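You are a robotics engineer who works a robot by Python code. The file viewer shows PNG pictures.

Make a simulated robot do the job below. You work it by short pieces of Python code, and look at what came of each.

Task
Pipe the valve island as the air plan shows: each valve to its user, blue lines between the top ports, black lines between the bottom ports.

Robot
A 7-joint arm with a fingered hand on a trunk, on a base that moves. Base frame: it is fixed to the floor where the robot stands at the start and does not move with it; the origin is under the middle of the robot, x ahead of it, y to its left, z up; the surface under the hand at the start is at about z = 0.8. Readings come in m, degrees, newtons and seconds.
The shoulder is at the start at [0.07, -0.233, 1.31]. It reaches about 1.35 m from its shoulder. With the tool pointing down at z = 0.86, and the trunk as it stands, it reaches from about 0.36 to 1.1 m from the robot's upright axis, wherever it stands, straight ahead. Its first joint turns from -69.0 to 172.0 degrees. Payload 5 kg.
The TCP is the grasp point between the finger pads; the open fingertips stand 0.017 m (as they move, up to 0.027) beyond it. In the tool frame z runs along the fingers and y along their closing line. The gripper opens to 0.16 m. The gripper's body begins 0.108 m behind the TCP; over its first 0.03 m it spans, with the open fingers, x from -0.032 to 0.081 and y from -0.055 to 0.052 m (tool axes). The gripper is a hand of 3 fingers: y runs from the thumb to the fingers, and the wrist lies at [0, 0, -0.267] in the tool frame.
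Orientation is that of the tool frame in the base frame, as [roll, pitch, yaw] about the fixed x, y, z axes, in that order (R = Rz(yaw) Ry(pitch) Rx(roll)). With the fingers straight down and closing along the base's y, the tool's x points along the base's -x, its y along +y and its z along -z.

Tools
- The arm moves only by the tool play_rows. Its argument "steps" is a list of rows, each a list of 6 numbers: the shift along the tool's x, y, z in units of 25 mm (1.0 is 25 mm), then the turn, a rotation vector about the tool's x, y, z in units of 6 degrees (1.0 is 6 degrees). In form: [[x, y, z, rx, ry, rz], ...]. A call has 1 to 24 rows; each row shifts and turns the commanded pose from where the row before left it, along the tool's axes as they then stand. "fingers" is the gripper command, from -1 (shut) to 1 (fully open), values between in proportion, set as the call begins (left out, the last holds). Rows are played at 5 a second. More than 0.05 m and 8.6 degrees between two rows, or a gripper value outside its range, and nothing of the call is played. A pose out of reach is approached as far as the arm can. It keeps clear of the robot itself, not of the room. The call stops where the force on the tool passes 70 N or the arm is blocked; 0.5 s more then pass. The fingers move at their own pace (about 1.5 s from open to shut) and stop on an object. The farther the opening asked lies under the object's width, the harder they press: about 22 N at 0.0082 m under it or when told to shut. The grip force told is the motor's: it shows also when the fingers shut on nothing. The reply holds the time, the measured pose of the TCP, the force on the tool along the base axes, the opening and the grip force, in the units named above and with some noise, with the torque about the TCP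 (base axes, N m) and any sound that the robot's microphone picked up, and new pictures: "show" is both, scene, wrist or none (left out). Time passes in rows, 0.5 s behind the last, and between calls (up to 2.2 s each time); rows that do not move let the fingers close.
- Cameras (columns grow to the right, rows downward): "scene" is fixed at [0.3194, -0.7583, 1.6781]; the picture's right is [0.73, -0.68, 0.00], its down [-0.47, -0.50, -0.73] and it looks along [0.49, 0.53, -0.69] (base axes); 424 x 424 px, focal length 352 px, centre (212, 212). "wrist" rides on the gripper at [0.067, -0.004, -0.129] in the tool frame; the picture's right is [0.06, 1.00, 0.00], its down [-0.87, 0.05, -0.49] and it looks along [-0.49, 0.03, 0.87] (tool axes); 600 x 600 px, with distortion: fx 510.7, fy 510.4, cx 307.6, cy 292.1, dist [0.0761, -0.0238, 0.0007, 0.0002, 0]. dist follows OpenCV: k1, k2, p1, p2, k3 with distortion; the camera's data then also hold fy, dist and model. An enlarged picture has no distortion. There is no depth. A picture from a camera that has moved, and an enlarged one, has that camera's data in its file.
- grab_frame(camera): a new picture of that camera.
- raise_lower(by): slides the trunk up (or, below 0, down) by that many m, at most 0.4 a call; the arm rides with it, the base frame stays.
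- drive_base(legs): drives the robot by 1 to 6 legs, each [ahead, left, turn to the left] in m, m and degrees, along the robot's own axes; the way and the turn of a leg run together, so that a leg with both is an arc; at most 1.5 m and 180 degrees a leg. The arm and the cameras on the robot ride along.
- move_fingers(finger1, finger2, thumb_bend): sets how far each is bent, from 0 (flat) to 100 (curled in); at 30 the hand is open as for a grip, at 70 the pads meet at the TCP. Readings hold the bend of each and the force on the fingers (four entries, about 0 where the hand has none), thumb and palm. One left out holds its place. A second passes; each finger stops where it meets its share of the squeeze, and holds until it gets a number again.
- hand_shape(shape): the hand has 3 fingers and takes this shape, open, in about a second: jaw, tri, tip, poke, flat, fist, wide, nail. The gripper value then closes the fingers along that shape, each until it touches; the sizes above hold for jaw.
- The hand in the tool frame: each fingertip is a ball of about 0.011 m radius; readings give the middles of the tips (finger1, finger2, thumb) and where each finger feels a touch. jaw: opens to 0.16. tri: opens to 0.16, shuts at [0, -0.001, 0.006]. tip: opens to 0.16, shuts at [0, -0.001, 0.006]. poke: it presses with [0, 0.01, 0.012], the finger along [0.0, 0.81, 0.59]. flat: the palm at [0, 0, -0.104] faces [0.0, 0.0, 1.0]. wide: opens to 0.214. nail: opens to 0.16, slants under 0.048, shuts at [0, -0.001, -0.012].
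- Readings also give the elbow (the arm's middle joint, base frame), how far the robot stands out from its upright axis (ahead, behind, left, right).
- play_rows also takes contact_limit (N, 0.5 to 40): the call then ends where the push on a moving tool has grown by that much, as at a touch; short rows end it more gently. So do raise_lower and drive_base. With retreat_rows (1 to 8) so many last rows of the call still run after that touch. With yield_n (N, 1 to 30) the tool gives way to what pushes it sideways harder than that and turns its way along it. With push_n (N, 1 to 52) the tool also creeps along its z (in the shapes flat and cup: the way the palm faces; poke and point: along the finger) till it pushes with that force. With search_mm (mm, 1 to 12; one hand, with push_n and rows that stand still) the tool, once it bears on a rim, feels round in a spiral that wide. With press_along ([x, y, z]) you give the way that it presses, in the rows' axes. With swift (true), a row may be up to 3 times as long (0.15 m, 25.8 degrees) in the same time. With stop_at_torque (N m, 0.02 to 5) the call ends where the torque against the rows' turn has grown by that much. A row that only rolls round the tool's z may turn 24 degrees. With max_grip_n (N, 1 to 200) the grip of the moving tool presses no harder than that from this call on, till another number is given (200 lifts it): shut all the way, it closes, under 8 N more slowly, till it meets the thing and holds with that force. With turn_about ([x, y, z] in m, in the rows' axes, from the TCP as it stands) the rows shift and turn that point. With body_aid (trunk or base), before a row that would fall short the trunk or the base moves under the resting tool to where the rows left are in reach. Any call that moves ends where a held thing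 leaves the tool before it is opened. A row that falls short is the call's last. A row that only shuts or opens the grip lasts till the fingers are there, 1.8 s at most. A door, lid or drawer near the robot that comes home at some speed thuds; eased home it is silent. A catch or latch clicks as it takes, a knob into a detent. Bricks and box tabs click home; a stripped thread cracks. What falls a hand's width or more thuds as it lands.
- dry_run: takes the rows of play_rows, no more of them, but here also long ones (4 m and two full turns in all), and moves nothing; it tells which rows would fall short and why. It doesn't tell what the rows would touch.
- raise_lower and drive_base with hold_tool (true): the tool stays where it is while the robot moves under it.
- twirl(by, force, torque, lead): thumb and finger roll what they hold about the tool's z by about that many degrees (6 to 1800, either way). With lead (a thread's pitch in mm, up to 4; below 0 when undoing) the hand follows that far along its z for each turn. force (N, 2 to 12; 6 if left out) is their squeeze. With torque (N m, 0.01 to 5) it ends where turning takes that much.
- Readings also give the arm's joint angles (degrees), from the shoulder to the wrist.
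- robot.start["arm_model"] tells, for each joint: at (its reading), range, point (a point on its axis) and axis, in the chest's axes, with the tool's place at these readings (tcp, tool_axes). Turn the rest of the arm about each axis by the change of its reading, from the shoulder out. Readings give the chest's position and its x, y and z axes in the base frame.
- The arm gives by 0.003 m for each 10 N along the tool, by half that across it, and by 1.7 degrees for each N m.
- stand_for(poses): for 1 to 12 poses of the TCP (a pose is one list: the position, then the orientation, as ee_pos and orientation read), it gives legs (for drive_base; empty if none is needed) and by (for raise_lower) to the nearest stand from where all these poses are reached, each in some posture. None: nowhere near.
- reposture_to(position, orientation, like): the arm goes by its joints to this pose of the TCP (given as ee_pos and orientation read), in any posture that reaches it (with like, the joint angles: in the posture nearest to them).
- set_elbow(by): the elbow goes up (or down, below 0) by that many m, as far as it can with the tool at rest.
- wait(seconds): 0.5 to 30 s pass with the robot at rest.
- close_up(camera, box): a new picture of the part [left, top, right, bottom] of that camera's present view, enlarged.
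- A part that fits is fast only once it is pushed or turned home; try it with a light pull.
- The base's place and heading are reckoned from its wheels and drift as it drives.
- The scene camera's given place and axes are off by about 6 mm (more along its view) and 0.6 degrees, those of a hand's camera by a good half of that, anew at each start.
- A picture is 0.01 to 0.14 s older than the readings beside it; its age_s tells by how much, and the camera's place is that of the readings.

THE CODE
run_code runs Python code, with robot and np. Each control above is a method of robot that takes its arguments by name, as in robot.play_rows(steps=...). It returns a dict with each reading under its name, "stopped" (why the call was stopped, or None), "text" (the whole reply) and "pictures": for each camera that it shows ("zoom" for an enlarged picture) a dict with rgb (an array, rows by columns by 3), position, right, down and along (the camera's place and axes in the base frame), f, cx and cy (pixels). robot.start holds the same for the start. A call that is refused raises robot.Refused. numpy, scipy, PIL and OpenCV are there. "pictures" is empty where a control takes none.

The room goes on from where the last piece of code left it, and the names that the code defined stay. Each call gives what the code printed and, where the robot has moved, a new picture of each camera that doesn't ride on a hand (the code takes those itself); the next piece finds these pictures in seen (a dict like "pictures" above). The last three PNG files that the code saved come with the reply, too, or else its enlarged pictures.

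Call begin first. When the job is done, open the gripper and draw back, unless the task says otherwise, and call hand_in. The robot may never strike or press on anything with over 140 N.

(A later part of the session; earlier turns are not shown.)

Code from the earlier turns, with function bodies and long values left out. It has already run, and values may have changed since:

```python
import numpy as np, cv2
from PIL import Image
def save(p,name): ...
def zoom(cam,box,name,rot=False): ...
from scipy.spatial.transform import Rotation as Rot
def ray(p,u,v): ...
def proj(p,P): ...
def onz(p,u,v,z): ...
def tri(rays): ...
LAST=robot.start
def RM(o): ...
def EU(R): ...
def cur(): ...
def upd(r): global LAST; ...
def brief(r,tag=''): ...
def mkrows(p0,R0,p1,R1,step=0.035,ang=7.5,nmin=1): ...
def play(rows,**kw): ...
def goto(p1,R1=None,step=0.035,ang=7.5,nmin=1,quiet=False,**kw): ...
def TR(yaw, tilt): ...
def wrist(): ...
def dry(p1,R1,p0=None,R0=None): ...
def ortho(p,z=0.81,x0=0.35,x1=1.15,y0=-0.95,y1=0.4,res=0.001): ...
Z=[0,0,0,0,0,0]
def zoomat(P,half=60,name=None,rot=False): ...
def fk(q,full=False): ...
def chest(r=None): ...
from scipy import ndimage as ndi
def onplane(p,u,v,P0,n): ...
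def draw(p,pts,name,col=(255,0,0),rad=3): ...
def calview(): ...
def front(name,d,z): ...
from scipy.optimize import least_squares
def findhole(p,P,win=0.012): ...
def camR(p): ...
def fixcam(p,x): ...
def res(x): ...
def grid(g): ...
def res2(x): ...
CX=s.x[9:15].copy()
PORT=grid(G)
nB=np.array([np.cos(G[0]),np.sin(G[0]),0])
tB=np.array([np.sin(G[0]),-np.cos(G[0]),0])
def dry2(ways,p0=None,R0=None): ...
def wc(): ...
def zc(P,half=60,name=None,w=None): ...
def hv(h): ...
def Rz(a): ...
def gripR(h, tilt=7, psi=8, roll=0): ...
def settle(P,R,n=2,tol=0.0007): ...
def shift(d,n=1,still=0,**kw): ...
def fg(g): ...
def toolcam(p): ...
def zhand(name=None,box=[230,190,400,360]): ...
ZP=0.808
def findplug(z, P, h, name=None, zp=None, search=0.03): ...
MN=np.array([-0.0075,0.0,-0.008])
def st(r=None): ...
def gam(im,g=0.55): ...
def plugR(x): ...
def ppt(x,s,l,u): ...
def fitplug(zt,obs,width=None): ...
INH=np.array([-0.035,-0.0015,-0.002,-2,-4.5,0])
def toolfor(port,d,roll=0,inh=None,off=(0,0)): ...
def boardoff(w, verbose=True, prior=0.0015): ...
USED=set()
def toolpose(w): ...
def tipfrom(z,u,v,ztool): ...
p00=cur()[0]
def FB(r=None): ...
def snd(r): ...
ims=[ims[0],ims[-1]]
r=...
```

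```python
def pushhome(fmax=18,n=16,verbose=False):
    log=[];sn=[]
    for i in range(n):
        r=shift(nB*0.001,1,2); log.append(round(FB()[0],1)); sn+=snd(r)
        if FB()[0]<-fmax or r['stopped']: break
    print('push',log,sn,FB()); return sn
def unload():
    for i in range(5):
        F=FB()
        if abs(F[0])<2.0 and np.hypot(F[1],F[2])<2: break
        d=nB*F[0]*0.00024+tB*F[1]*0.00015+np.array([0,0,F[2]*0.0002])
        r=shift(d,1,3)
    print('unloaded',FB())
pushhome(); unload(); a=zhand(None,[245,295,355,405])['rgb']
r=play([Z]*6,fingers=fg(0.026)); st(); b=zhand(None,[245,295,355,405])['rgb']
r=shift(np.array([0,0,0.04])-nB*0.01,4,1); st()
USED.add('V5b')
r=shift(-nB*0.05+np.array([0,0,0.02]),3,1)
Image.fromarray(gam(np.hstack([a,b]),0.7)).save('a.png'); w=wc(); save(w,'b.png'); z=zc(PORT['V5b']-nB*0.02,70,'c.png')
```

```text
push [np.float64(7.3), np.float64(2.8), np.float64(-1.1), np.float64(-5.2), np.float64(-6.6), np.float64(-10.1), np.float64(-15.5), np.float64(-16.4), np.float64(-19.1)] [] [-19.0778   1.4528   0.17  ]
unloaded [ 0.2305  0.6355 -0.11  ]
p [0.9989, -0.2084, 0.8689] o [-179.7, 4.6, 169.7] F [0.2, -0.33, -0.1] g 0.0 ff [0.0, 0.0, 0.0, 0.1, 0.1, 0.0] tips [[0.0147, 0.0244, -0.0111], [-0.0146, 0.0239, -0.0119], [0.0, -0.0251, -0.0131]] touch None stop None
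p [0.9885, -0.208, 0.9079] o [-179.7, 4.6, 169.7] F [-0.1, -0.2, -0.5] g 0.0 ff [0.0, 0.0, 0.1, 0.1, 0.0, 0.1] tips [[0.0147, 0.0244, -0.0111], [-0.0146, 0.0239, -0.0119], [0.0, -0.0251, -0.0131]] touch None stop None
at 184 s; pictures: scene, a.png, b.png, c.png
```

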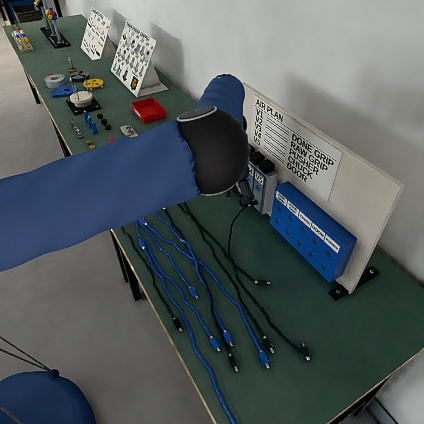

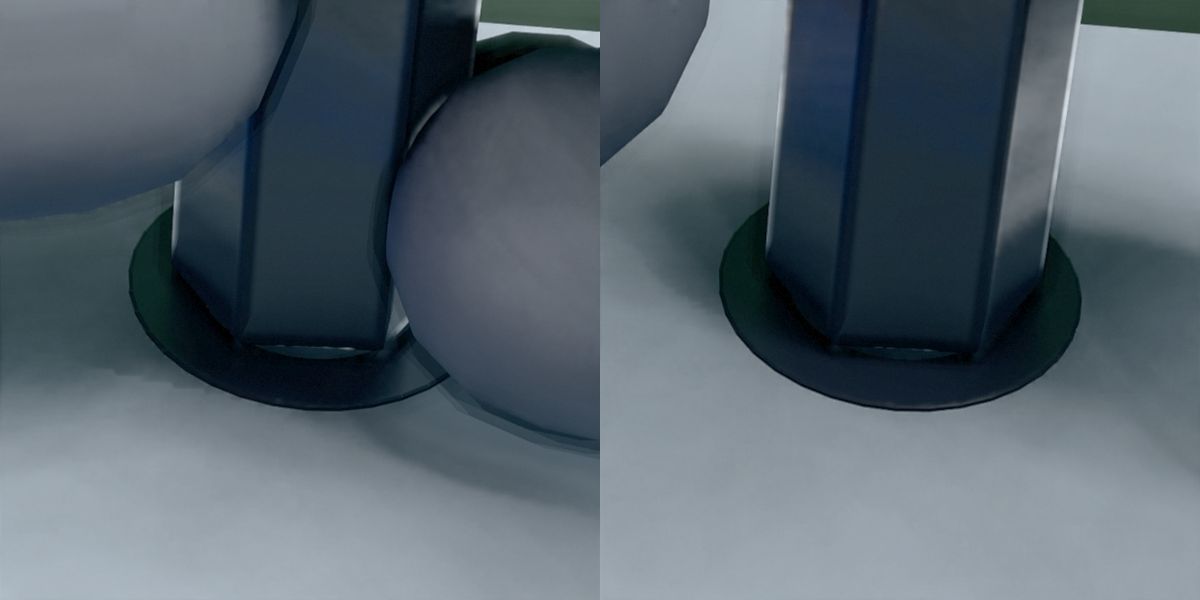

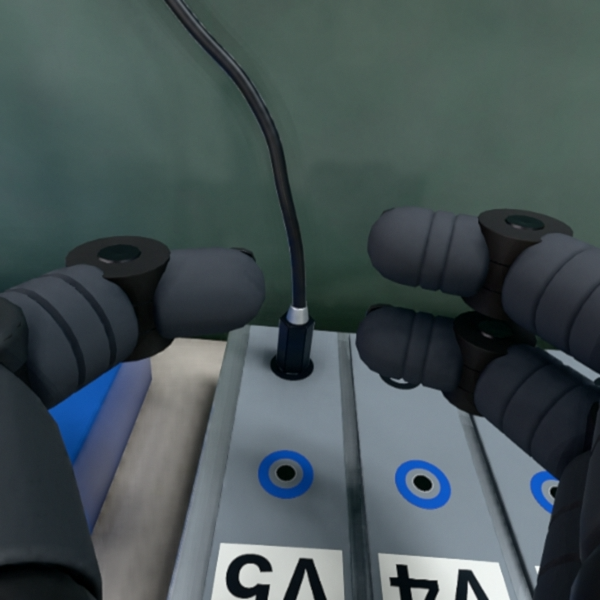

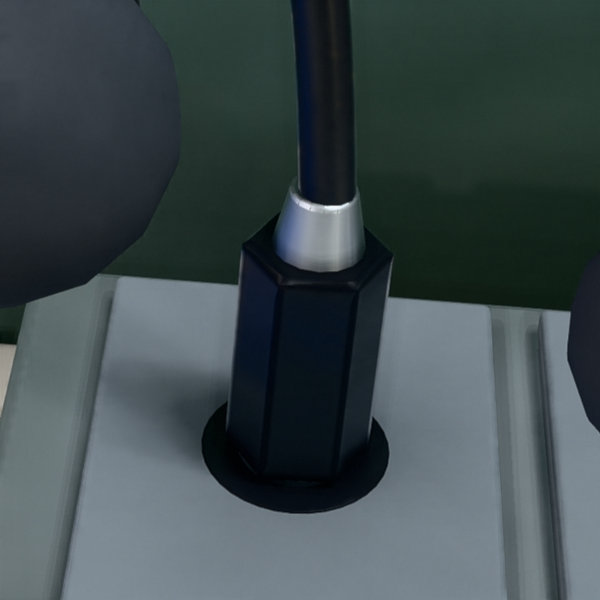

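```python
def look(P,h=-12,tilt=0,name='a.png',x=(0.4,1.12),y=(-0.8,0.35),res=0.001,fing=1):
    goto(P,TR(h,tilt),fingers=fing); play([Z]*3); w=wc()
    if name: Image.fromarray(grido(ortho(w,0.806,x[0],x[1],y[0],y[1],res),x,y,res)).save(name)
    return w
def grido(im,x,y,res):
    im=gam(im,0.8).copy()
    for X in np.arange(np.ceil(x[0]*10)/10,x[1],0.1):
        r_=int(round((x[1]-X)/res)); cv2.putText(im,'%.1f'%X,(2,r_+4),0,0.45,(255,255,0),1)
        for Y in np.arange(np.ceil(y[0]*10)/10,y[1],0.1):
            c_=int(round((y[1]-Y)/res)); cv2.drawMarker(im,(c_,r_),(255,255,0),0,7,1)
    for Y in np.arange(np.ceil(y[0]*10)/10,y[1],0.1):
        cv2.putText(im,'%.1f'%Y,(int(round((y[1]-Y)/res))-14,12),0,0.45,(255,255,0),1)
    return im
goto([0.85,-0.25,1.0],TR(-12,0))
w=look([0.70,-0.45,1.1],-12,-3,'a.png',y=(-0.85,0.0)); print(LAST['joint angles'])
```

```text
t 186.0 p [0.8487, -0.252, 1.0006] o [-179.9, 0.2, 168.1] F [-0.1, -0.8, 0.5] gap 0.0259 g 0.1 stop None
 t 188.2 p [0.7031, -0.4484, 1.1018] o [-179.7, -3.1, 167.9] F [-0.3, -0.7, 0.5] gap 0.1586 g 0.0 stop None
[131.9, 53.5, -131.3, 105.6, -80.3, 23.2, 56.9]
at 189 s; pictures: scene, a.png
```

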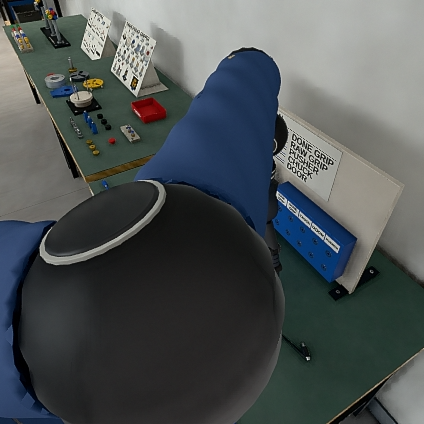

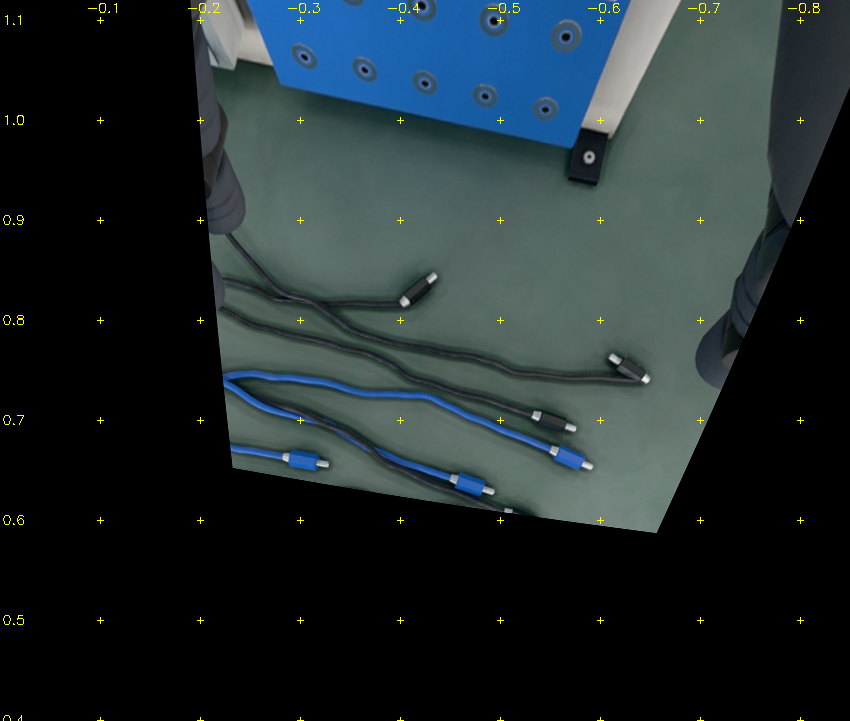

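```python
r=upd(robot.hand_shape(shape='jaw'))
goto([0.76,-0.6,0.90],TR(-30,0)); print(LAST['joint angles']); play([Z]*2)
w=wc(); save(w,'a.png'); z=zc([0.753,-0.625,ZP],110,None,w); k1r=findplug(z,[0.753,-0.625],57,'b.png'); print(k1r)
Image.fromarray(grido(ortho(w,0.806,0.65,0.87,-0.75,-0.45,0.0003),(0.65,0.87),(-0.75,-0.45),0.0003)).save('c.png')
```

```text
t 192.0 p [0.7584, -0.5999, 0.8999] o [179.9, -0.2, 150.4] F [0.0, 0.1, 0.0] gap 0.1586 g 0.0 stop None
[111.8, 60.1, -129.2, 89.5, -70.1, 10.7, 57.2]
(array([ 0.7659, -0.609 ,  0.808 ]), np.float64(56.69935569724129))
at 193 s; pictures: scene, a.png, b.png, c.png
```

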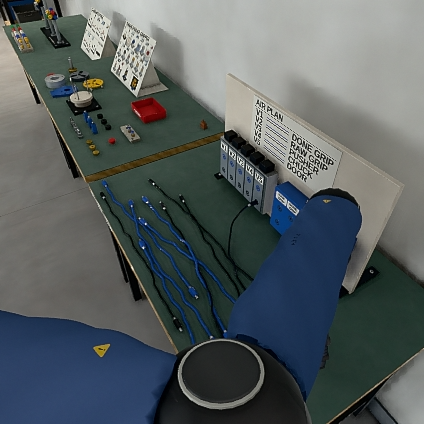

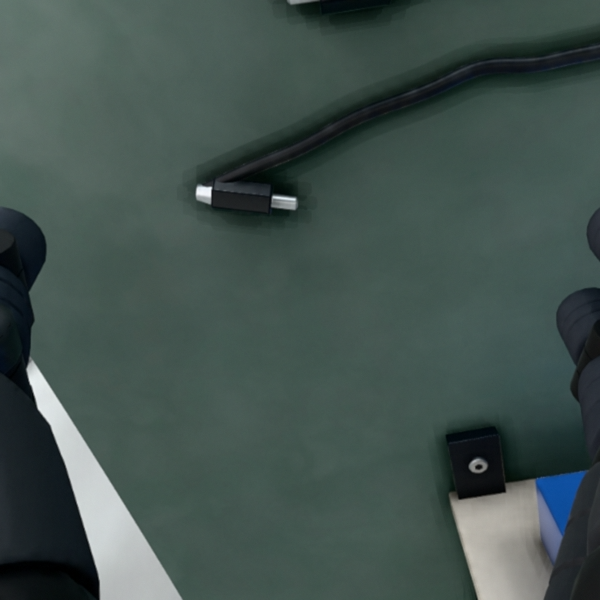

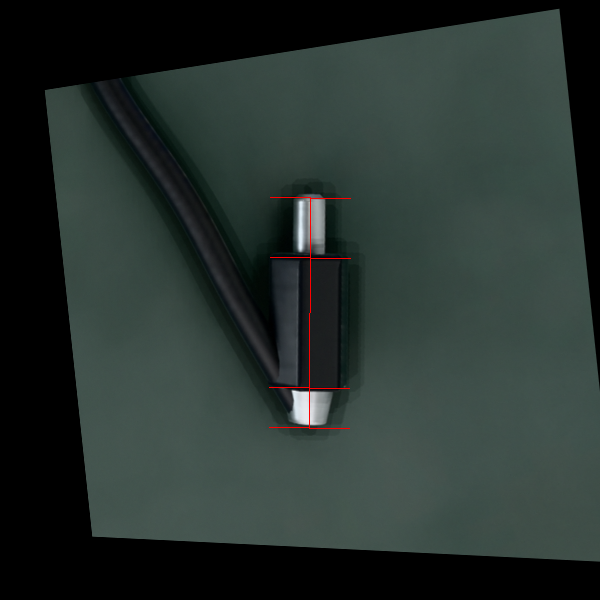

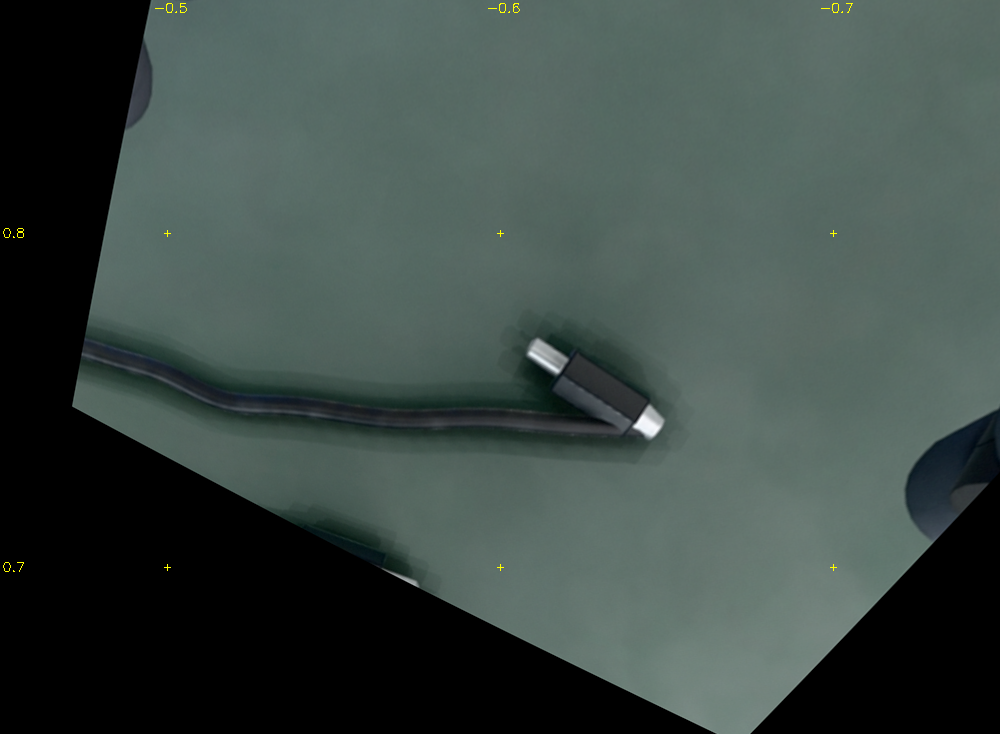

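```python
def path(pts,R,step=0.008,**kw):
    p,Rc=cur(); rows=[]
    for q in pts:
        rows+=mkrows(p,R,np.array(q),R,step); p=np.array(q)
    return play(rows,**kw)
J=np.array([0.7406,-0.6475,0.8138])
R=Rz(-30)@Rot.from_euler('x',15,degrees=True).as_matrix()@np.diag([-1.,1,-1])
r=play([Z]*6,fingers=fg(0.06)); th=np.array(r['fingertips'][2]); f1=np.array(r['fingertips'][0]); print(th,(R@(f1-th)))
def thumbat(rad,a): return J+hv(a)*rad-R@th
P=thumbat(0.062,72)
goto(P+[0,0,0.02],R); r=shift([0,0,-0.024],8,contact_limit=3.5); st(); print(cur()[0]+R@th)
r=shift([0,0,0.0015],1,1); J[2]=(cur()[0]+R@th)[2]
pts=[thumbat(0.048,70),thumbat(0.038,63)]+[thumbat(0.031,a) for a in range(50,-51,-12)]
r=path(pts,R,step=0.007,contact_limit=8); st()
r=shift([0,0,0.06],3,2)
w=wc(); save(w,'a.png'); Image.fromarray(grido(ortho(w,0.806,0.65,0.87,-0.75,-0.45,0.0004),(0.65,0.87),(-0.75,-0.45),0.0004)).save('c.png')
```

```text
[-0.0009 -0.0425  0.0054] [0.0261 0.0777 0.0202]
 t 197.4 p [0.7804, -0.5535, 0.8519] o [165.4, -0.1, 150.0] F [-0.3, 0.8, 0.4] gap 0.0594 g 0.0 stop None
p [0.7783, -0.5541, 0.8297] o [165.2, 0.0, 149.9] F [0.1, 0.2, 0.4] g 0.0 ff [0.0, 0.0, 0.0, 0.0, 0.4, 0.0] tips [[0.0153, 0.0403, 0.0067], [-0.0163, 0.0403, 0.0058], [-0.0009, -0.0425, 0.0054]] touch None stop stopped in row 8: the force on the tool changed by as much as was asked; the commanded pose now lies on the row's line, as far along as the tool got
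[ 0.7593 -0.5889  0.8135]
p [0.7814, -0.636, 0.8295] o [165.0, 0.0, 150.0] F [-0.8, -0.7, 0.3] g 0.1 ff [0.0, 0.0, 0.0, 0.0, 0.0, 0.1] tips [[0.0153, 0.0403, 0.0067], [-0.0163, 0.0403, 0.0058], [-0.0009, -0.0425, 0.0054]] touch None stop None
at 205 s; pictures: scene, a.png, c.png
```

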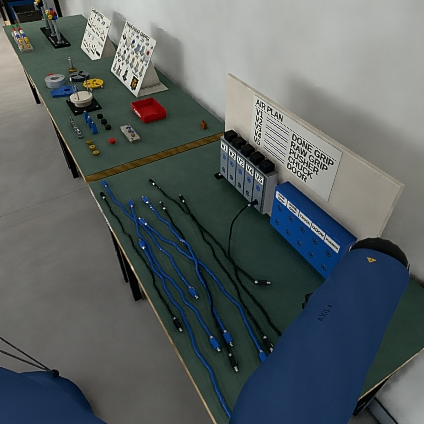

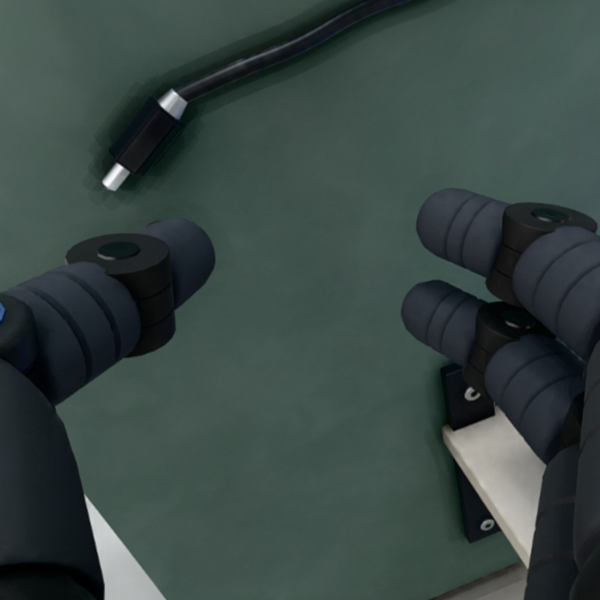

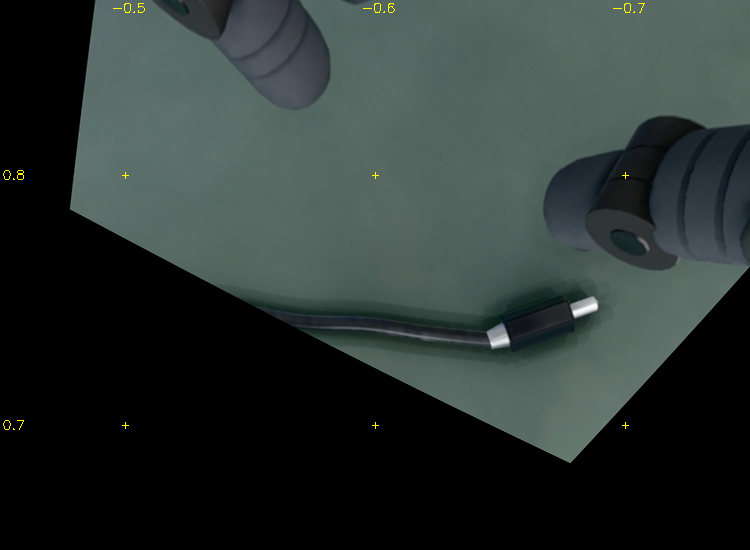

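```python
src='''
def findplug(z,P,h,name=None,zp=None,search=0.03,thr=0.2):
    zp=ZP if zp is None else zp
    res_=0.0002; n=int(0.06/res_)
    a=np.arange(-n,n)*res_; A,B=np.meshgrid(a,a,indexing='ij'); f=hv(h); l=hv(h+90)
    X=np.array([P[0],P[1],zp])-A[...,None]*f-B[...,None]*l
    uv=proj(z,X.reshape(-1,3)).astype(np.float32)
    im=cv2.remap(z['rgb'],uv[:,0].reshape(A.shape),uv[:,1].reshape(A.shape),cv2.INTER_LINEAR)
    g=im.astype(np.float32); red=cv2.GaussianBlur(g[...,0],(0,0),1.2); ok=g.sum(2)>0
    bg=np.percentile(red[ok],75); hi=np.percentile(red[ok],99.8)
    m=red>bg+thr*(hi-bg); m=ndi.binary_opening(m,iterations=2); m=ndi.binary_closing(m,iterations=4); m=ndi.binary_fill_holes(m)
    lab,k=ndi.label(m); bl=[]
    for i in range(1,k+1):
        mm=lab==i; ar=mm.sum()*res_**2*1e6
        if 12<ar<160: bl.append((X[mm].mean(0),mm,ar))
    best=None
    for t in bl:
        for c in bl:
            d=t[0]-c[0]; L=np.linalg.norm(d)
            if 0.031<L<0.045 and d@f/L>0.5:
                sc=np.linalg.norm(((t[0]+c[0])/2-[P[0],P[1],zp]))+abs(L-0.038)
                if sc<search+0.005 and (best is None or sc<best[0]): best=(sc,t,c)
    out=None
    if best:
        _,t,c=best; d=t[0]-c[0]; d/=np.linalg.norm(d); lat=np.cross([0,0,1],d)
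        def mid(mm):
            y=X[mm]@lat; return (np.percentile(y,2)+np.percentile(y,98))/2
        tc=t[0]+lat*(mid(t[1])-t[0]@lat); cc=c[0]+lat*(mid(c[1])-c[0]@lat); d=(tc-cc)/np.linalg.norm(tc-cc)
        st_=np.percentile(X[t[1]]@d,99.5); tipP=tc+d*(st_-tc@d)
        out=(tipP,np.degrees(np.arctan2(d[1],d[0])))
        def px(Q): q=np.array([P[0],P[1],zp])-Q; return int(n+q@l/res_),int(n+q@f/res_)
        for s_ in (0,0.012,0.038,0.046):
            Q=tipP-d*s_; cv2.line(im,px(Q-lat*0.008),px(Q+lat*0.008),(255,0,0),1)
        cv2.line(im,px(tipP),px(tipP-d*0.046),(255,0,0),1)
    global FIM; FIM=im
    if name: Image.fromarray(im).save(name)
    return out
'''
exec(src)
def near(h,h0): return h0+(h-h0+180)%360-180
def relmove(w,P,R,**kw):
    # move so that the tool, as the picture w places it, comes to P,R
    pt,Rt=toolpose(w); return play(mkrows(pt,Rt,np.array(P),R,kw.pop('step',0.02),6)+[Z]*2,**kw)
PSI=3; TILT=5; SM=0.0305
def hover(C,h,z=0.86,gap=0.026,tilt=None):
    R=gripR(h,TILT if tilt is None else tilt,PSI); M=np.array([C[0],C[1],ZP])-hv(h)*0.005; P=M-R@MN; P[2]=z
    if LAST['shape']!='nail': upd(robot.hand_shape(shape='nail'))
    goto(P,R,fingers=fg(gap),quiet=True)
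    for i in range(4):
        r=play([Z]*3)
        if abs(r['finger_gap']-gap)<0.002: break
    if np.linalg.norm(cur()[0]-P)>0.005: print('!! short',cur()[0]-P,LAST['joint angles'])
    w=wc(); z_=zc([C[0],C[1],ZP],110,None,w); f=findplug(z_,C,h)
    Image.fromarray(np.hstack([gam(w['rgb'],0.8),gam(FIM,0.8)])).save('a.png')
    if f: f=(f[0],near(f[1],h))
    print('plug',f,LAST['joint angles']); return w,f
def lower(w,f,dz=0.016,lat=0.0):
    tipP,h=f; R=gripR(h,TILT,PSI); P=tipP-hv(h)*SM-R@MN+hv(h+90)*lat; P[2]=0.8+dz
    relmove(w,P,R)
    w=wc(); C=tipP-hv(h)*0.025; z_=zc(C,100,None,w); f2=findplug(z_,C,h,search=0.01)
    if f2:
        P=f2[0]-hv(h)*SM-R@MN+hv(h+90)*lat; d=P-toolpose(w)[0]; d[2]=0; print('fine',d*1000,near(f2[1],h)-h)
        if 0.0007<np.linalg.norm(d)<0.006: shift(d,1,1)
    r=shift([0,0,-dz-0.004],10,contact_limit=3.5)
    r=play([Z]*3)
    if r['mean force'][2]<1.0 and r['ee_pos'][2]>0.8005: r=shift([0,0,0.797-r['ee_pos'][2]],5,3,contact_limit=4)
    st(); return wc()
def grasp():
    r=play([Z]*9,fingers=-1,max_grip_n=5,push_n=3.5); st(); a=zhand(None,[215,220,405,410])['rgb']
    r=shift([0,0,0.016],2,1)
    r=play([Z]*3,fingers=-1,max_grip_n=12); r=play([Z]*3,fingers=-1,max_grip_n=200)
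    r=shift([0,0,0.02],2,2); st(); b=zhand(None,[215,220,405,410])['rgb']
    Image.fromarray(gam(np.hstack([a,b]),0.65)).save('c.png')
r=shift([0,0,0.02],1)
w,f=hover([0.741,-0.666],-70)
```

```text
plug (array([ 0.7471, -0.6874,  0.808 ]), np.float64(-70.62658013220852)) [105.6, 65.0, -122.6, 89.3, -71.9, 1.4, 90.5]
at 210 s; pictures: scene, a.png
```

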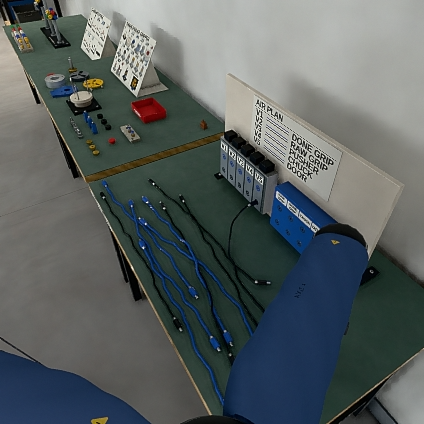

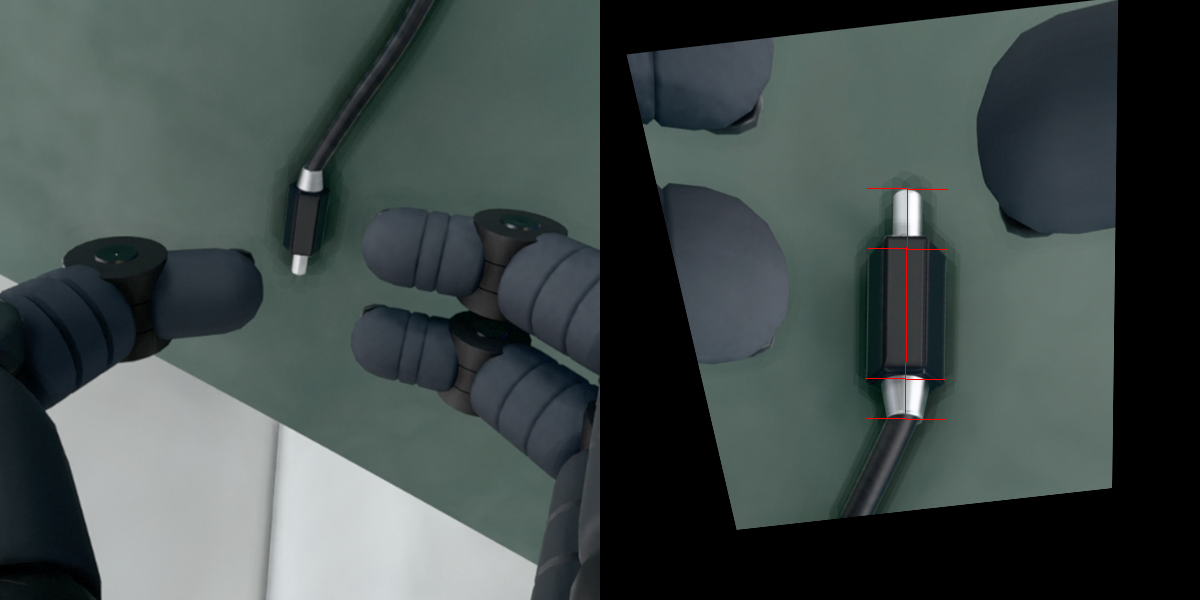

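```python
w=lower(w,f); save(w,'b.png'); grasp()
```

```text
fine [-0.2706 -1.1156  0.    ] 0.45364880520969564
p [0.7349, -0.6532, 0.8] o [-179.9, 4.9, 113.0] F [-0.4, 0.16, 3.19] g 0.1 ff [2.6, 0.0, 0.0, 0.1, 0.0, 0.0] tips [[0.0148, 0.0233, -0.0121], [-0.0149, 0.0236, -0.0121], [-0.0005, -0.0247, -0.0131]] touch [[0.0222, 0.0159, -0.001], None, None] stop None
p [0.7348, -0.6535, 0.7992] o [-179.8, 4.9, 113.0] F [-0.25, 0.63, 3.45] g 5.0 ff [1.8, 2.0, 0.0, 0.0, 6.0, 0.0] tips [[0.0149, 0.0069, -0.013], [-0.0143, 0.0138, -0.0121], [0.0003, -0.0185, -0.0125]] touch [[0.0167, 0.0071, -0.0021], [-0.0151, 0.0046, -0.0074], [-0.0004, -0.0101, -0.0088]] stop None
p [0.7351, -0.6541, 0.8353] o [-179.8, 5.0, 113.0] F [-0.44, 0.09, -0.32] g 10.0 ff [0.0, 5.3, 0.1, 0.0, 10.2, 0.1] tips [[0.0157, 0.0059, -0.0114], [-0.0148, 0.0113, -0.0108], [-0.0005, -0.0163, -0.013]] touch [None, [-0.0193, 0.0049, -0.0035], [-0.0039, -0.008, -0.0062]] stop None
at 222 s; pictures: scene, b.png, c.png
```

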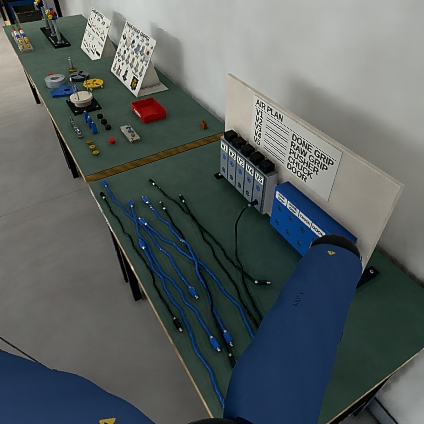

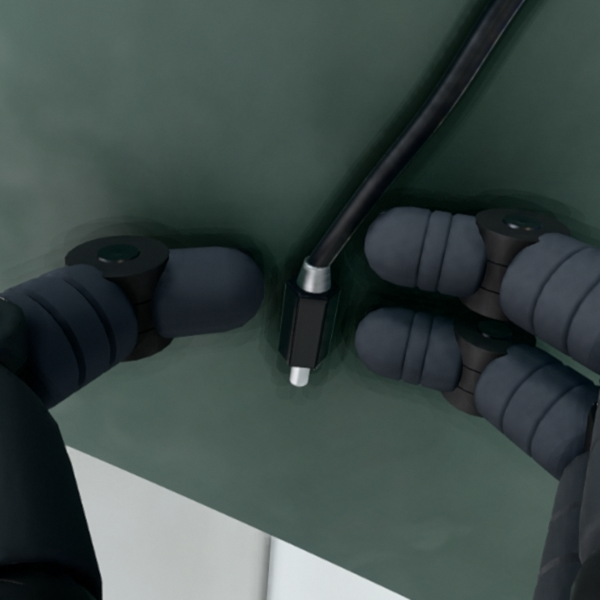

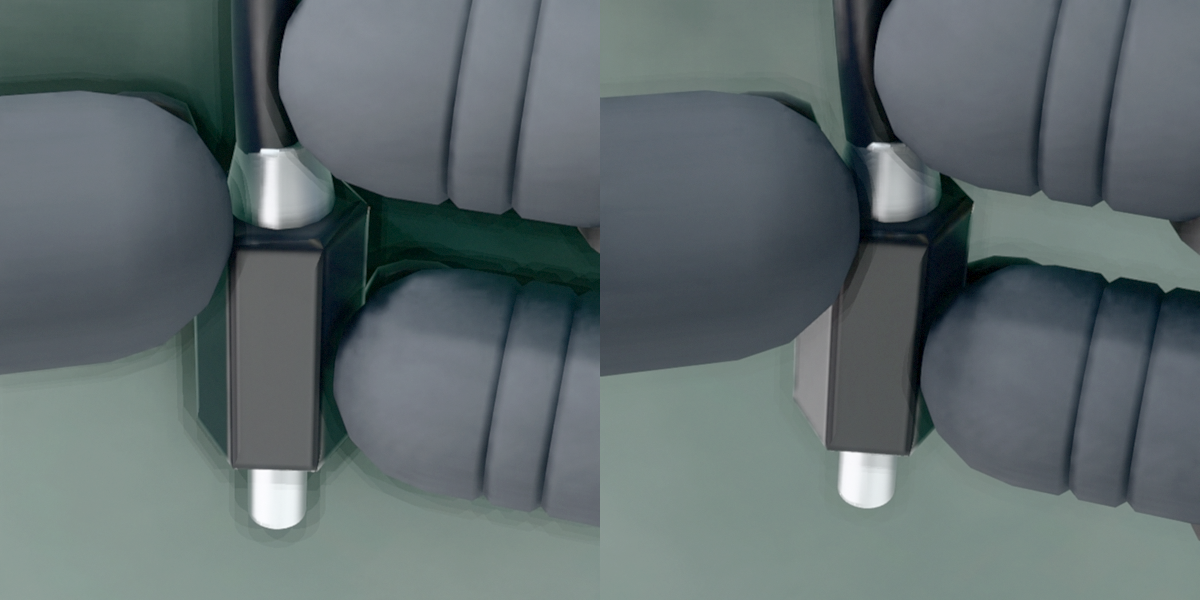

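```python
def tipmeas(name=None):
    z=zhand(None,[250,320,350,420]); g=cv2.GaussianBlur(z['rgb'][...,0].astype(np.float32),(0,0),1.5)
    hi=np.percentile(g[150:480,150:450],99); bg=np.median(g[430:600,100:500])
    m=g>bg+0.3*(hi-bg); m=ndi.binary_opening(m,iterations=6); lab,k=ndi.label(m); best=None
    for i in range(1,k+1):
        ys,xs=np.nonzero(lab==i)
        if 4000<len(ys)<20000 and 85<np.ptp(xs)<135:
            if best is None or ys.max()>best[0].max(): best=(ys,xs)
    im=gam(z['rgb'],0.7).copy(); out=None
    if best:
        ys,xs=best; vb=ys.max(); sel=(ys>vb-60)&(ys<vb-42); u0,u1=xs[sel].min(),xs[sel].max(); wd=u1-u0+1
        u=(u0+u1)/2; v=vb-0.29*wd
        cv2.ellipse(im,(int(u),int(v)),(int(wd/2),int(0.29*wd)),0,0,360,(255,0,0),1)
        out=tipfrom(z,u,v,ZT); print('tip',out,'width',wd)
    global TIM; TIM=im
    return out
ZT=-0.0006
def front_of(port,roll=0,d=0.03,far=0.09):
    t=tipmeas()
    if t is not None: INH[:3]=t
    P,R=toolfor(port,far,roll); goto(P+[0,0,0.01],R,step=0.025,ang=6,quiet=True); play([Z]*2)
    t=tipmeas()
    if t is not None: INH[:3]=t
    P,R=toolfor(port,d,roll); goto(P,R,step=0.015,quiet=True,nmin=3); play([Z]*2); st()
    w=wc(); dd=boardoff(w); pt,Rt=toolpose(w)
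    global ERR
    ERR=None
    if dd is not None:
        ERR=PORT[port]+dd-(pt+Rt@INH[:3]); print('in,right,up',np.array([ERR@nB,ERR@tB,ERR[2]])*1000)
    Image.fromarray(np.hstack([gam(w['rgb'],0.8),TIM])).save('a.png'); print(LAST['joint angles'])
r=play([Z]*6,fingers=-1,max_grip_n=200); st()
r=shift([0,0,0.045],3)
INH[3]=-2
front_of('U4b')
```

```text
p [0.735, -0.6542, 0.8352] o [-179.8, 5.0, 113.0] F [0.08, 0.5, -0.09] g 9.9 ff [0.1, 5.3, 0.0, 0.0, 10.2, 0.0] tips [[0.0157, 0.0059, -0.0114], [-0.0148, 0.0113, -0.0108], [-0.0005, -0.0163, -0.013]] touch [None, [-0.0186, 0.0047, -0.0033], [-0.0031, -0.0086, -0.0059]] stop None
tip [-0.0373 -0.002  -0.0006] width 104
tip [-0.0372 -0.0018 -0.0006] width 111
p [0.8978, -0.4627, 0.87] o [-179.6, 4.6, 169.8] F [0.23, 0.4, -0.02] g 9.8 ff [0.1, 5.9, 0.1, 0.0, 11.7, 0.0] tips [[0.0157, 0.0059, -0.0114], [-0.0148, 0.0113, -0.0108], [-0.0005, -0.0163, -0.013]] touch [None, [-0.019, 0.0052, -0.0027], [-0.0033, -0.0083, -0.0058]] stop None
holes ['U3b', 'U4b', 'U5b'] off mm (in,right,up) [-0.3076 -1.1556 -1.3099] res 0.29658891648921326
in,right,up [31.7338  0.2244 -1.7478]
[101.2, 44.6, -120.0, 78.4, -66.7, 8.2, 44.6]
at 228 s; pictures: scene, a.png
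```

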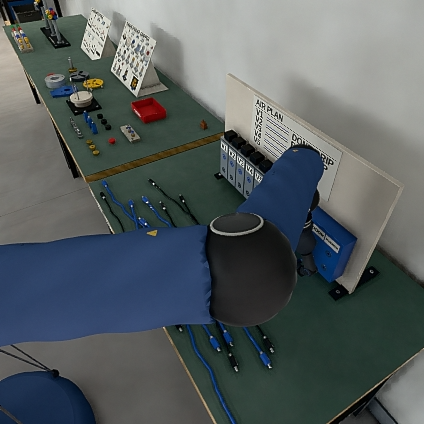

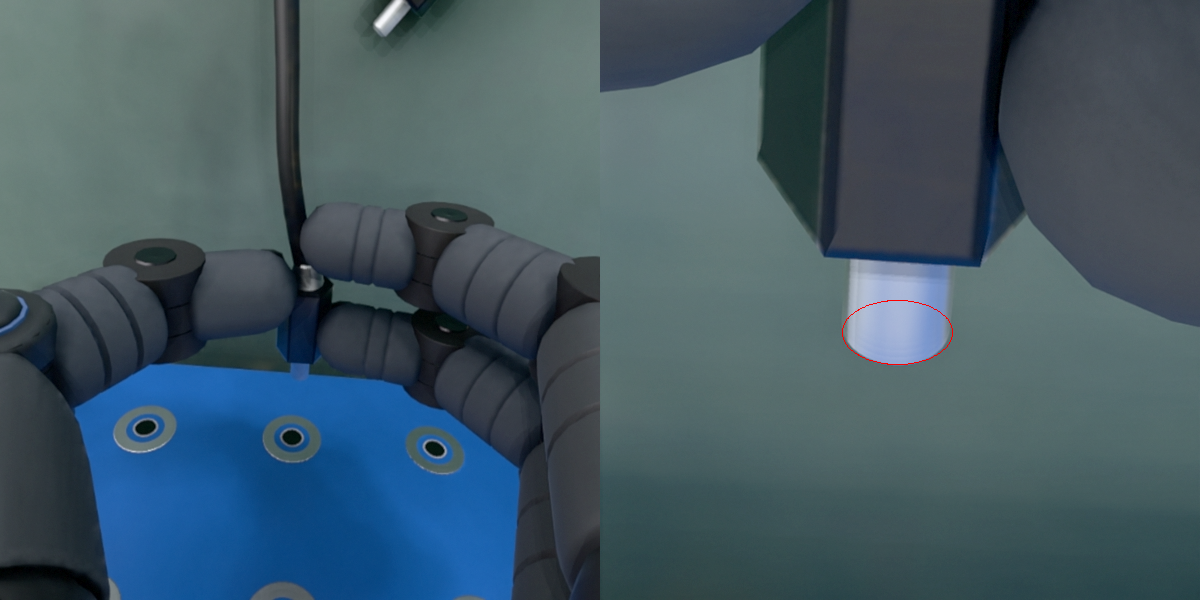

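```python
def insert(fmax=17,s0=0.004,maxtravel=0.028,approach=True,tr0=0.0):
    global TRAV
    ims=[]
    if approach:
        r=shift(ERR-nB*s0,4,2,contact_limit=6)
        if r['stopped']: print('stopped on approach',r['stopped']); save(wrist(),'a.png'); return False
        ims.append(zhand(None,[245,305,355,415])['rgb']); TRAV=-s0
    sn=[]; ok=False; log=[]
    while TRAV<maxtravel-s0:
        F=FB(); lat=np.zeros(3)
        if TRAV>0.001 and np.hypot(F[1],F[2])>1.5: lat=np.clip(tB*F[1]*0.00012+np.array([0,0,F[2]*0.00012]),-0.0005,0.0005)
        r=shift(nB*0.0015+lat,1,2); TRAV+=0.0015; F=FB(); dep=TRAV+F[0]/4200
        s_=snd(r); sn+=s_; log.append('%.1f/%.1f(%.0f,%.0f)%s'%(dep*1000,-F[0],F[1],F[2],'*' if s_ else ''))
        if abs(TRAV-0.002)<0.0008: ims.append(zhand(None,[245,305,355,415])['rgb'])
        if r['stopped']: print(r['stopped']); break
        if -F[0]>7 and dep<0.002: print('on the rim'); break
        if -F[0]>fmax: ok=True; break
    ims.append(zhand(None,[245,305,355,415])['rgb'])
    print(' '.join(log),sn); st()
    Image.fromarray(gam(np.hstack(ims),0.7)).save('a.png')
    return ok and bool(sn)
ok=insert(); print(ok)
```

```text
on the rim
-2.7/0.7(-0,0) -2.1/4.7(0,0) -1.0/6.5(0,1) -0.3/9.8(-0,0) []
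p [0.9264, -0.4696, 0.8677] o [-179.5, 4.6, 169.9] F [-9.54, 2.41, 0.27] g 21.5 ff [0.0, 12.3, 0.0, 0.0, 22.2, 0.0] tips [[0.0145, 0.0052, -0.0102], [-0.0148, 0.0113, -0.0108], [-0.0005, -0.0163, -0.013]] touch [None, [-0.0182, 0.0056, -0.0039], [-0.0029, -0.0085, -0.0055]] stop None
False
at 233 s; pictures: scene, a.png
```

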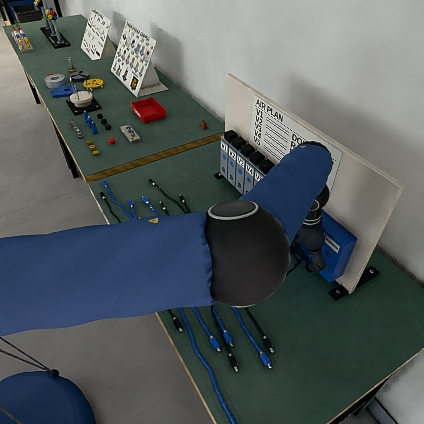

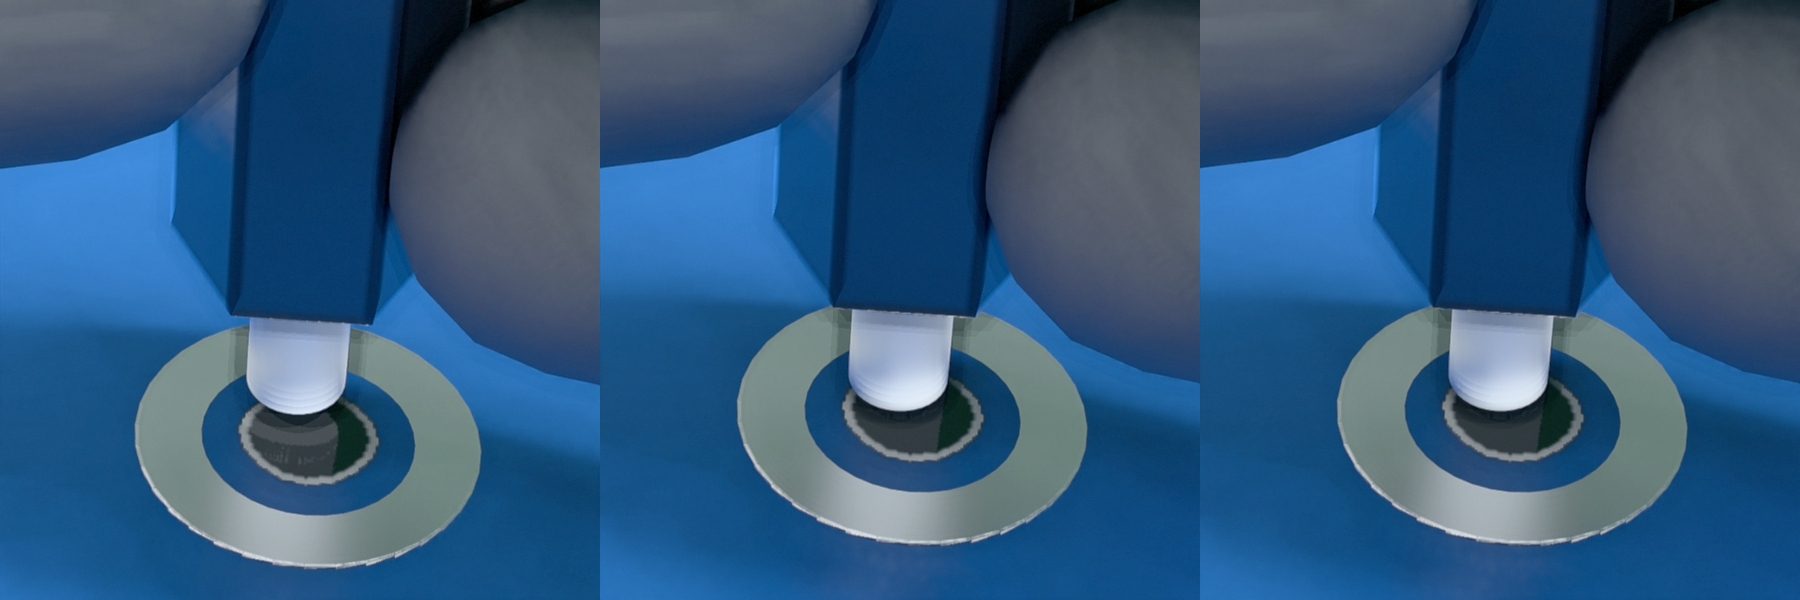

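```python
RB=[245,300,365,420]
def ringfit(port,guess=None,Rr=0.0105,box=None,arc=(-20,200)):
    # hole centre in the frame of a corrected zoom picture, from the ring's outer edge
    z=fixcam(robot.close_up(camera='wrist',box=box or [240,310,360,430])['pictures']['zoom'],CX)
    g=cv2.GaussianBlur(np.sqrt(z['rgb'].astype(np.float32)),(0,0),1.2); up=np.array([0,0,1.])
    th=np.radians(np.arange(arc[0],arc[1]+1,4)); D=np.cos(th)[:,None]*tB+np.sin(th)[:,None]*up
    def samp(P):
        uv=proj(z,P.reshape(-1,3)); return np.stack([ndi.map_coordinates(g[...,c],[uv[:,1],uv[:,0]],order=1,mode='nearest') for c in range(3)],-1).reshape(P.shape[:-1]+(3,))
    H0=PORT[port]+(np.zeros(3) if guess is None else guess); best=None
    for a in np.arange(-0.004,0.0041,0.0004):
        for b in np.arange(-0.005,0.0051,0.0004):
            H=H0+a*tB+b*up; dv=samp(H+D*(Rr+0.0005))-samp(H+D*(Rr-0.0005)); dw=samp(H+D*(0.0065-0.0005))-samp(H+D*(0.0065+0.0005))
            sc=np.linalg.norm(dv.mean(0))+0.5*np.linalg.norm(dw.mean(0))
            if best is None or sc>best[0]: best=(sc,H,dv.mean(0))
    H=best[1]; cd=best[2]/np.linalg.norm(best[2])
    for it in range(2):
        rr=Rr+np.arange(-0.0010,0.00101,0.00004); S=samp(H+D[:,None,:]*rr[None,:,None])@cd; G_=np.gradient(S,axis=1); k=G_.argmax(1); wgt=G_.max(1)
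        ok=(wgt>0.35*np.median(wgt))&(k>0)&(k<len(rr)-1); uv=proj(z,H+D*rr[k][:,None])[ok]
        rays=np.array([ray(z,*p)[1] for p in uv]); o=z['position']; Hp=H.copy()
        def rs(x):
            Hh=Hp+x; Q=o+rays*(((Hh-o)@nB)/(rays@nB))[:,None]; return np.r_[(np.linalg.norm(Q-Hh,axis=1)-Rr)/0.00004,(Hh-H0)/0.003]
        s=least_squares(rs,np.zeros(3),loss='cauchy',x_scale=0.001); H=Hp+s.x
    im=gam(z['rgb'],0.7).copy(); t2=np.radians(np.arange(0,360,10))
    for p in proj(z,H+Rr*(np.cos(t2)[:,None]*tB+np.sin(t2)[:,None]*up)): cv2.circle(im,(int(p[0]),int(p[1])),2,(255,0,0),-1)
    pt,Rt=toolpose(z); p=proj(z,pt+Rt@INH[:3])[0]; cv2.drawMarker(im,(int(p[0]),int(p[1])),(255,255,0),0,12,1)
    global RIM; RIM=im
    return z,H,np.median(np.abs(s.fun[:-3]))*0.04
def touchfix(port):
    z,H,q=ringfit(port); pt,Rt=toolpose(z); o=z['position']; d=pt+Rt@INH[:3]-o
    T=o+d*((H-o)@nB)/(d@nB); e=H-T; new=Rt.T@(T-pt)
    print('ring off',(H-PORT[port])*1000,'q',round(q,3),'tip now',new,'right,up',e@tB*1000,e[2]*1000)
    return e,new
e,new=touchfix('U4b'); Image.fromarray(RIM).save('b.png')
```

```text
ring off [0.1594 0.1079 0.1497] q 0.023 tip now [-0.0388 -0.0017  0.0013] right,up -0.968450858672343 2.449917550833458
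at 233 s; pictures: b.png
```

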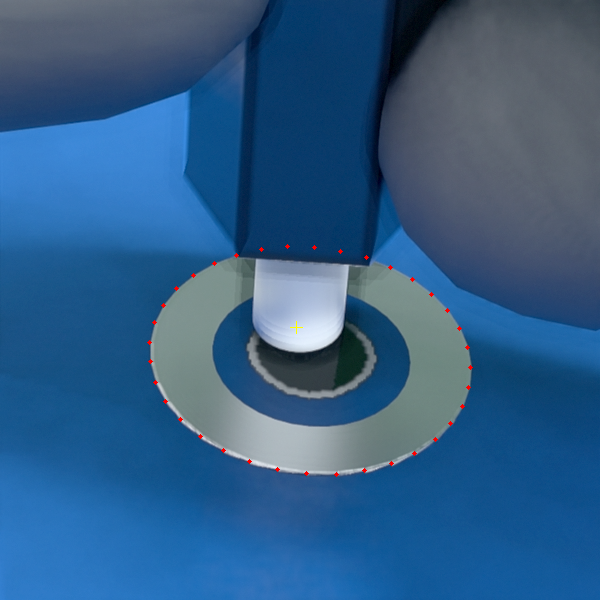

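```python
INH[:3]=new; ZT=0.001
r=shift(-nB*0.0065,2,1); r=shift(-tB*0.0009+np.array([0,0,0.0026]),1,2); st()
TRAV=-0.002
ok=insert(approach=False); print(ok)
```

```text
p [0.9248, -0.469, 0.8711] o [-179.6, 4.6, 169.8] F [-0.64, -0.48, 0.32] g 22.4 ff [0.0, 12.6, 0.0, 0.0, 23.8, 0.0] tips [[0.0155, 0.005, -0.0112], [-0.0148, 0.0113, -0.0108], [-0.0005, -0.0163, -0.013]] touch [None, [-0.0166, 0.0051, -0.0046], [-0.0029, -0.0077, -0.006]] stop None
-0.6/0.5(1,1) 1.0/0.1(1,0) 2.1/1.5(-1,-0) 3.3/2.8(-1,-1) 4.5/4.2(-1,-0) 6.1/3.8(-2,-1) 7.6/3.9(-1,-1) 8.4/6.7(-1,-2) 8.9/11.0(-2,-1) 10.3/11.3(-1,-1) 11.9/11.0(-0,-2) 13.4/10.7(-0,-1)* 14.2/14.0(-1,-0) 14.4/19.3(-1,-0) ['heard: snap']
p [0.9404, -0.4721, 0.8707] o [-179.5, 4.6, 169.8] F [-18.74, 4.7, -0.01] g 22.6 ff [0.1, 12.9, 0.0, 0.1, 24.1, 0.0] tips [[0.0153, 0.0047, -0.0096], [-0.0148, 0.0113, -0.0108], [-0.0005, -0.0163, -0.013]] touch [None, [-0.0152, 0.0048, -0.0043], [-0.0028, -0.0076, -0.0051]] stop None
True
at 245 s; pictures: scene, a.png
```

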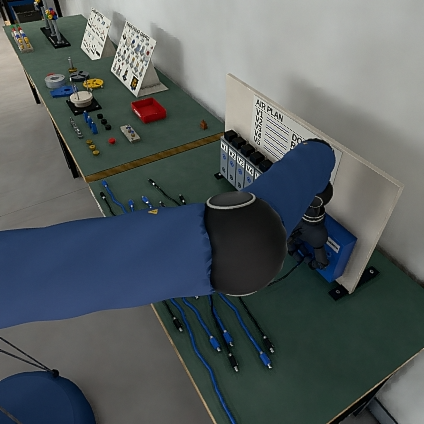

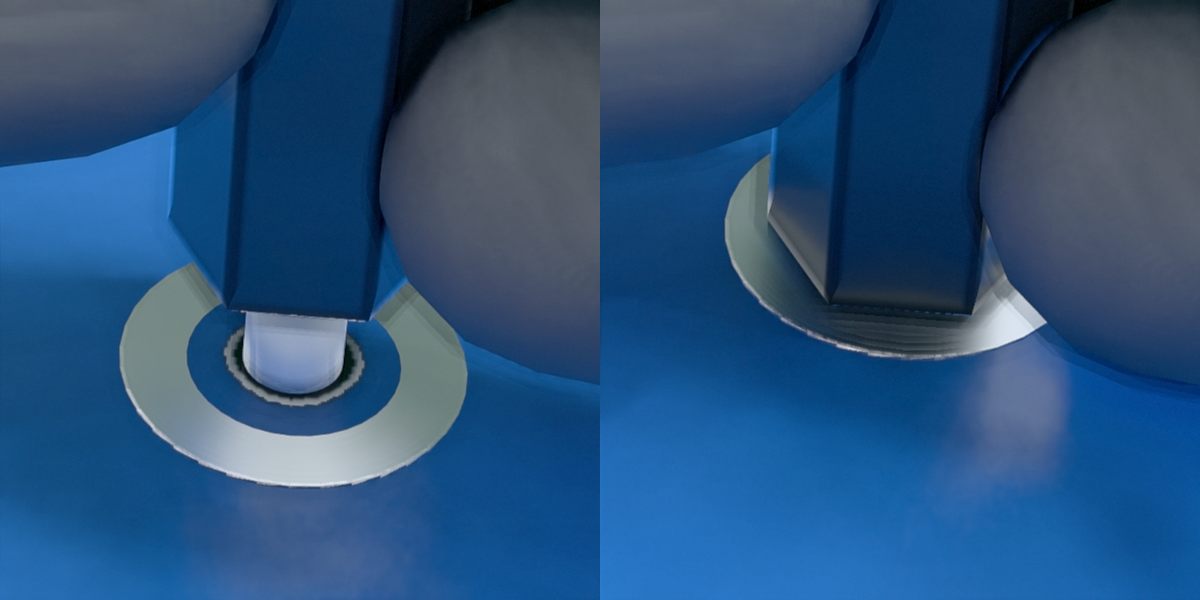

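```python
def release(port,pull=3.5,gap=0.026):
    F=FB(); r=shift(nB*F[0]*0.00023,3,2); log=[round(FB()[0],1)]
    for i in range(5):
        if FB()[0]>pull: break
        r=shift(-nB*0.001,1,2); log.append(round(FB()[0],1))
    print('pull',[float(x) for x in log],snd(r)); unload()
    r=play([Z]*6,fingers=fg(gap)); print('open',FB(),r['finger forces']); b=zhand(None,[245,295,355,405])['rgb']
    p,R=cur(); r=shift(-R[:,2]*0.036-nB*0.006,4,0,contact_limit=8)
    if r['stopped']: print('!!',r['stopped']); return
    USED.add(port)
    r=shift(-nB*0.05+np.array([0,0,0.02]),3,1)
    w=wc(); z=zc(PORT[port]-nB*0.015,70,None,w)
    Image.fromarray(gam(np.hstack([b,z['rgb']]),0.7)).save('b.png')
release('U4b')
goto([0.82,-0.4,1.0],TR(-12,0))
w=look([0.72,-0.3,1.15],-12,-5,'a.png',y=(-0.7,0.15))
```

```text
pull [-8.5, -4.5, -2.8, 0.8, 7.5] []
unloaded [-1.612  -0.2118 -0.29  ]
open [-0.6853 -0.0452  0.11  ] [0.0, 0.0, 0.1, 0.1, 0.0, 0.0]
 t 256.7 p [0.8188, -0.3987, 0.9988] o [-179.8, 0.1, 168.2] F [-0.3, 0.7, 0.0] gap 0.0247 g 0.1 stop None
 t 258.5 p [0.7189, -0.2986, 1.1499] o [179.9, -5.2, 168.1] F [-0.5, -0.2, 0.7] gap 0.1598 g 0.1 stop None
at 259 s; pictures: scene, b.png, a.png
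```

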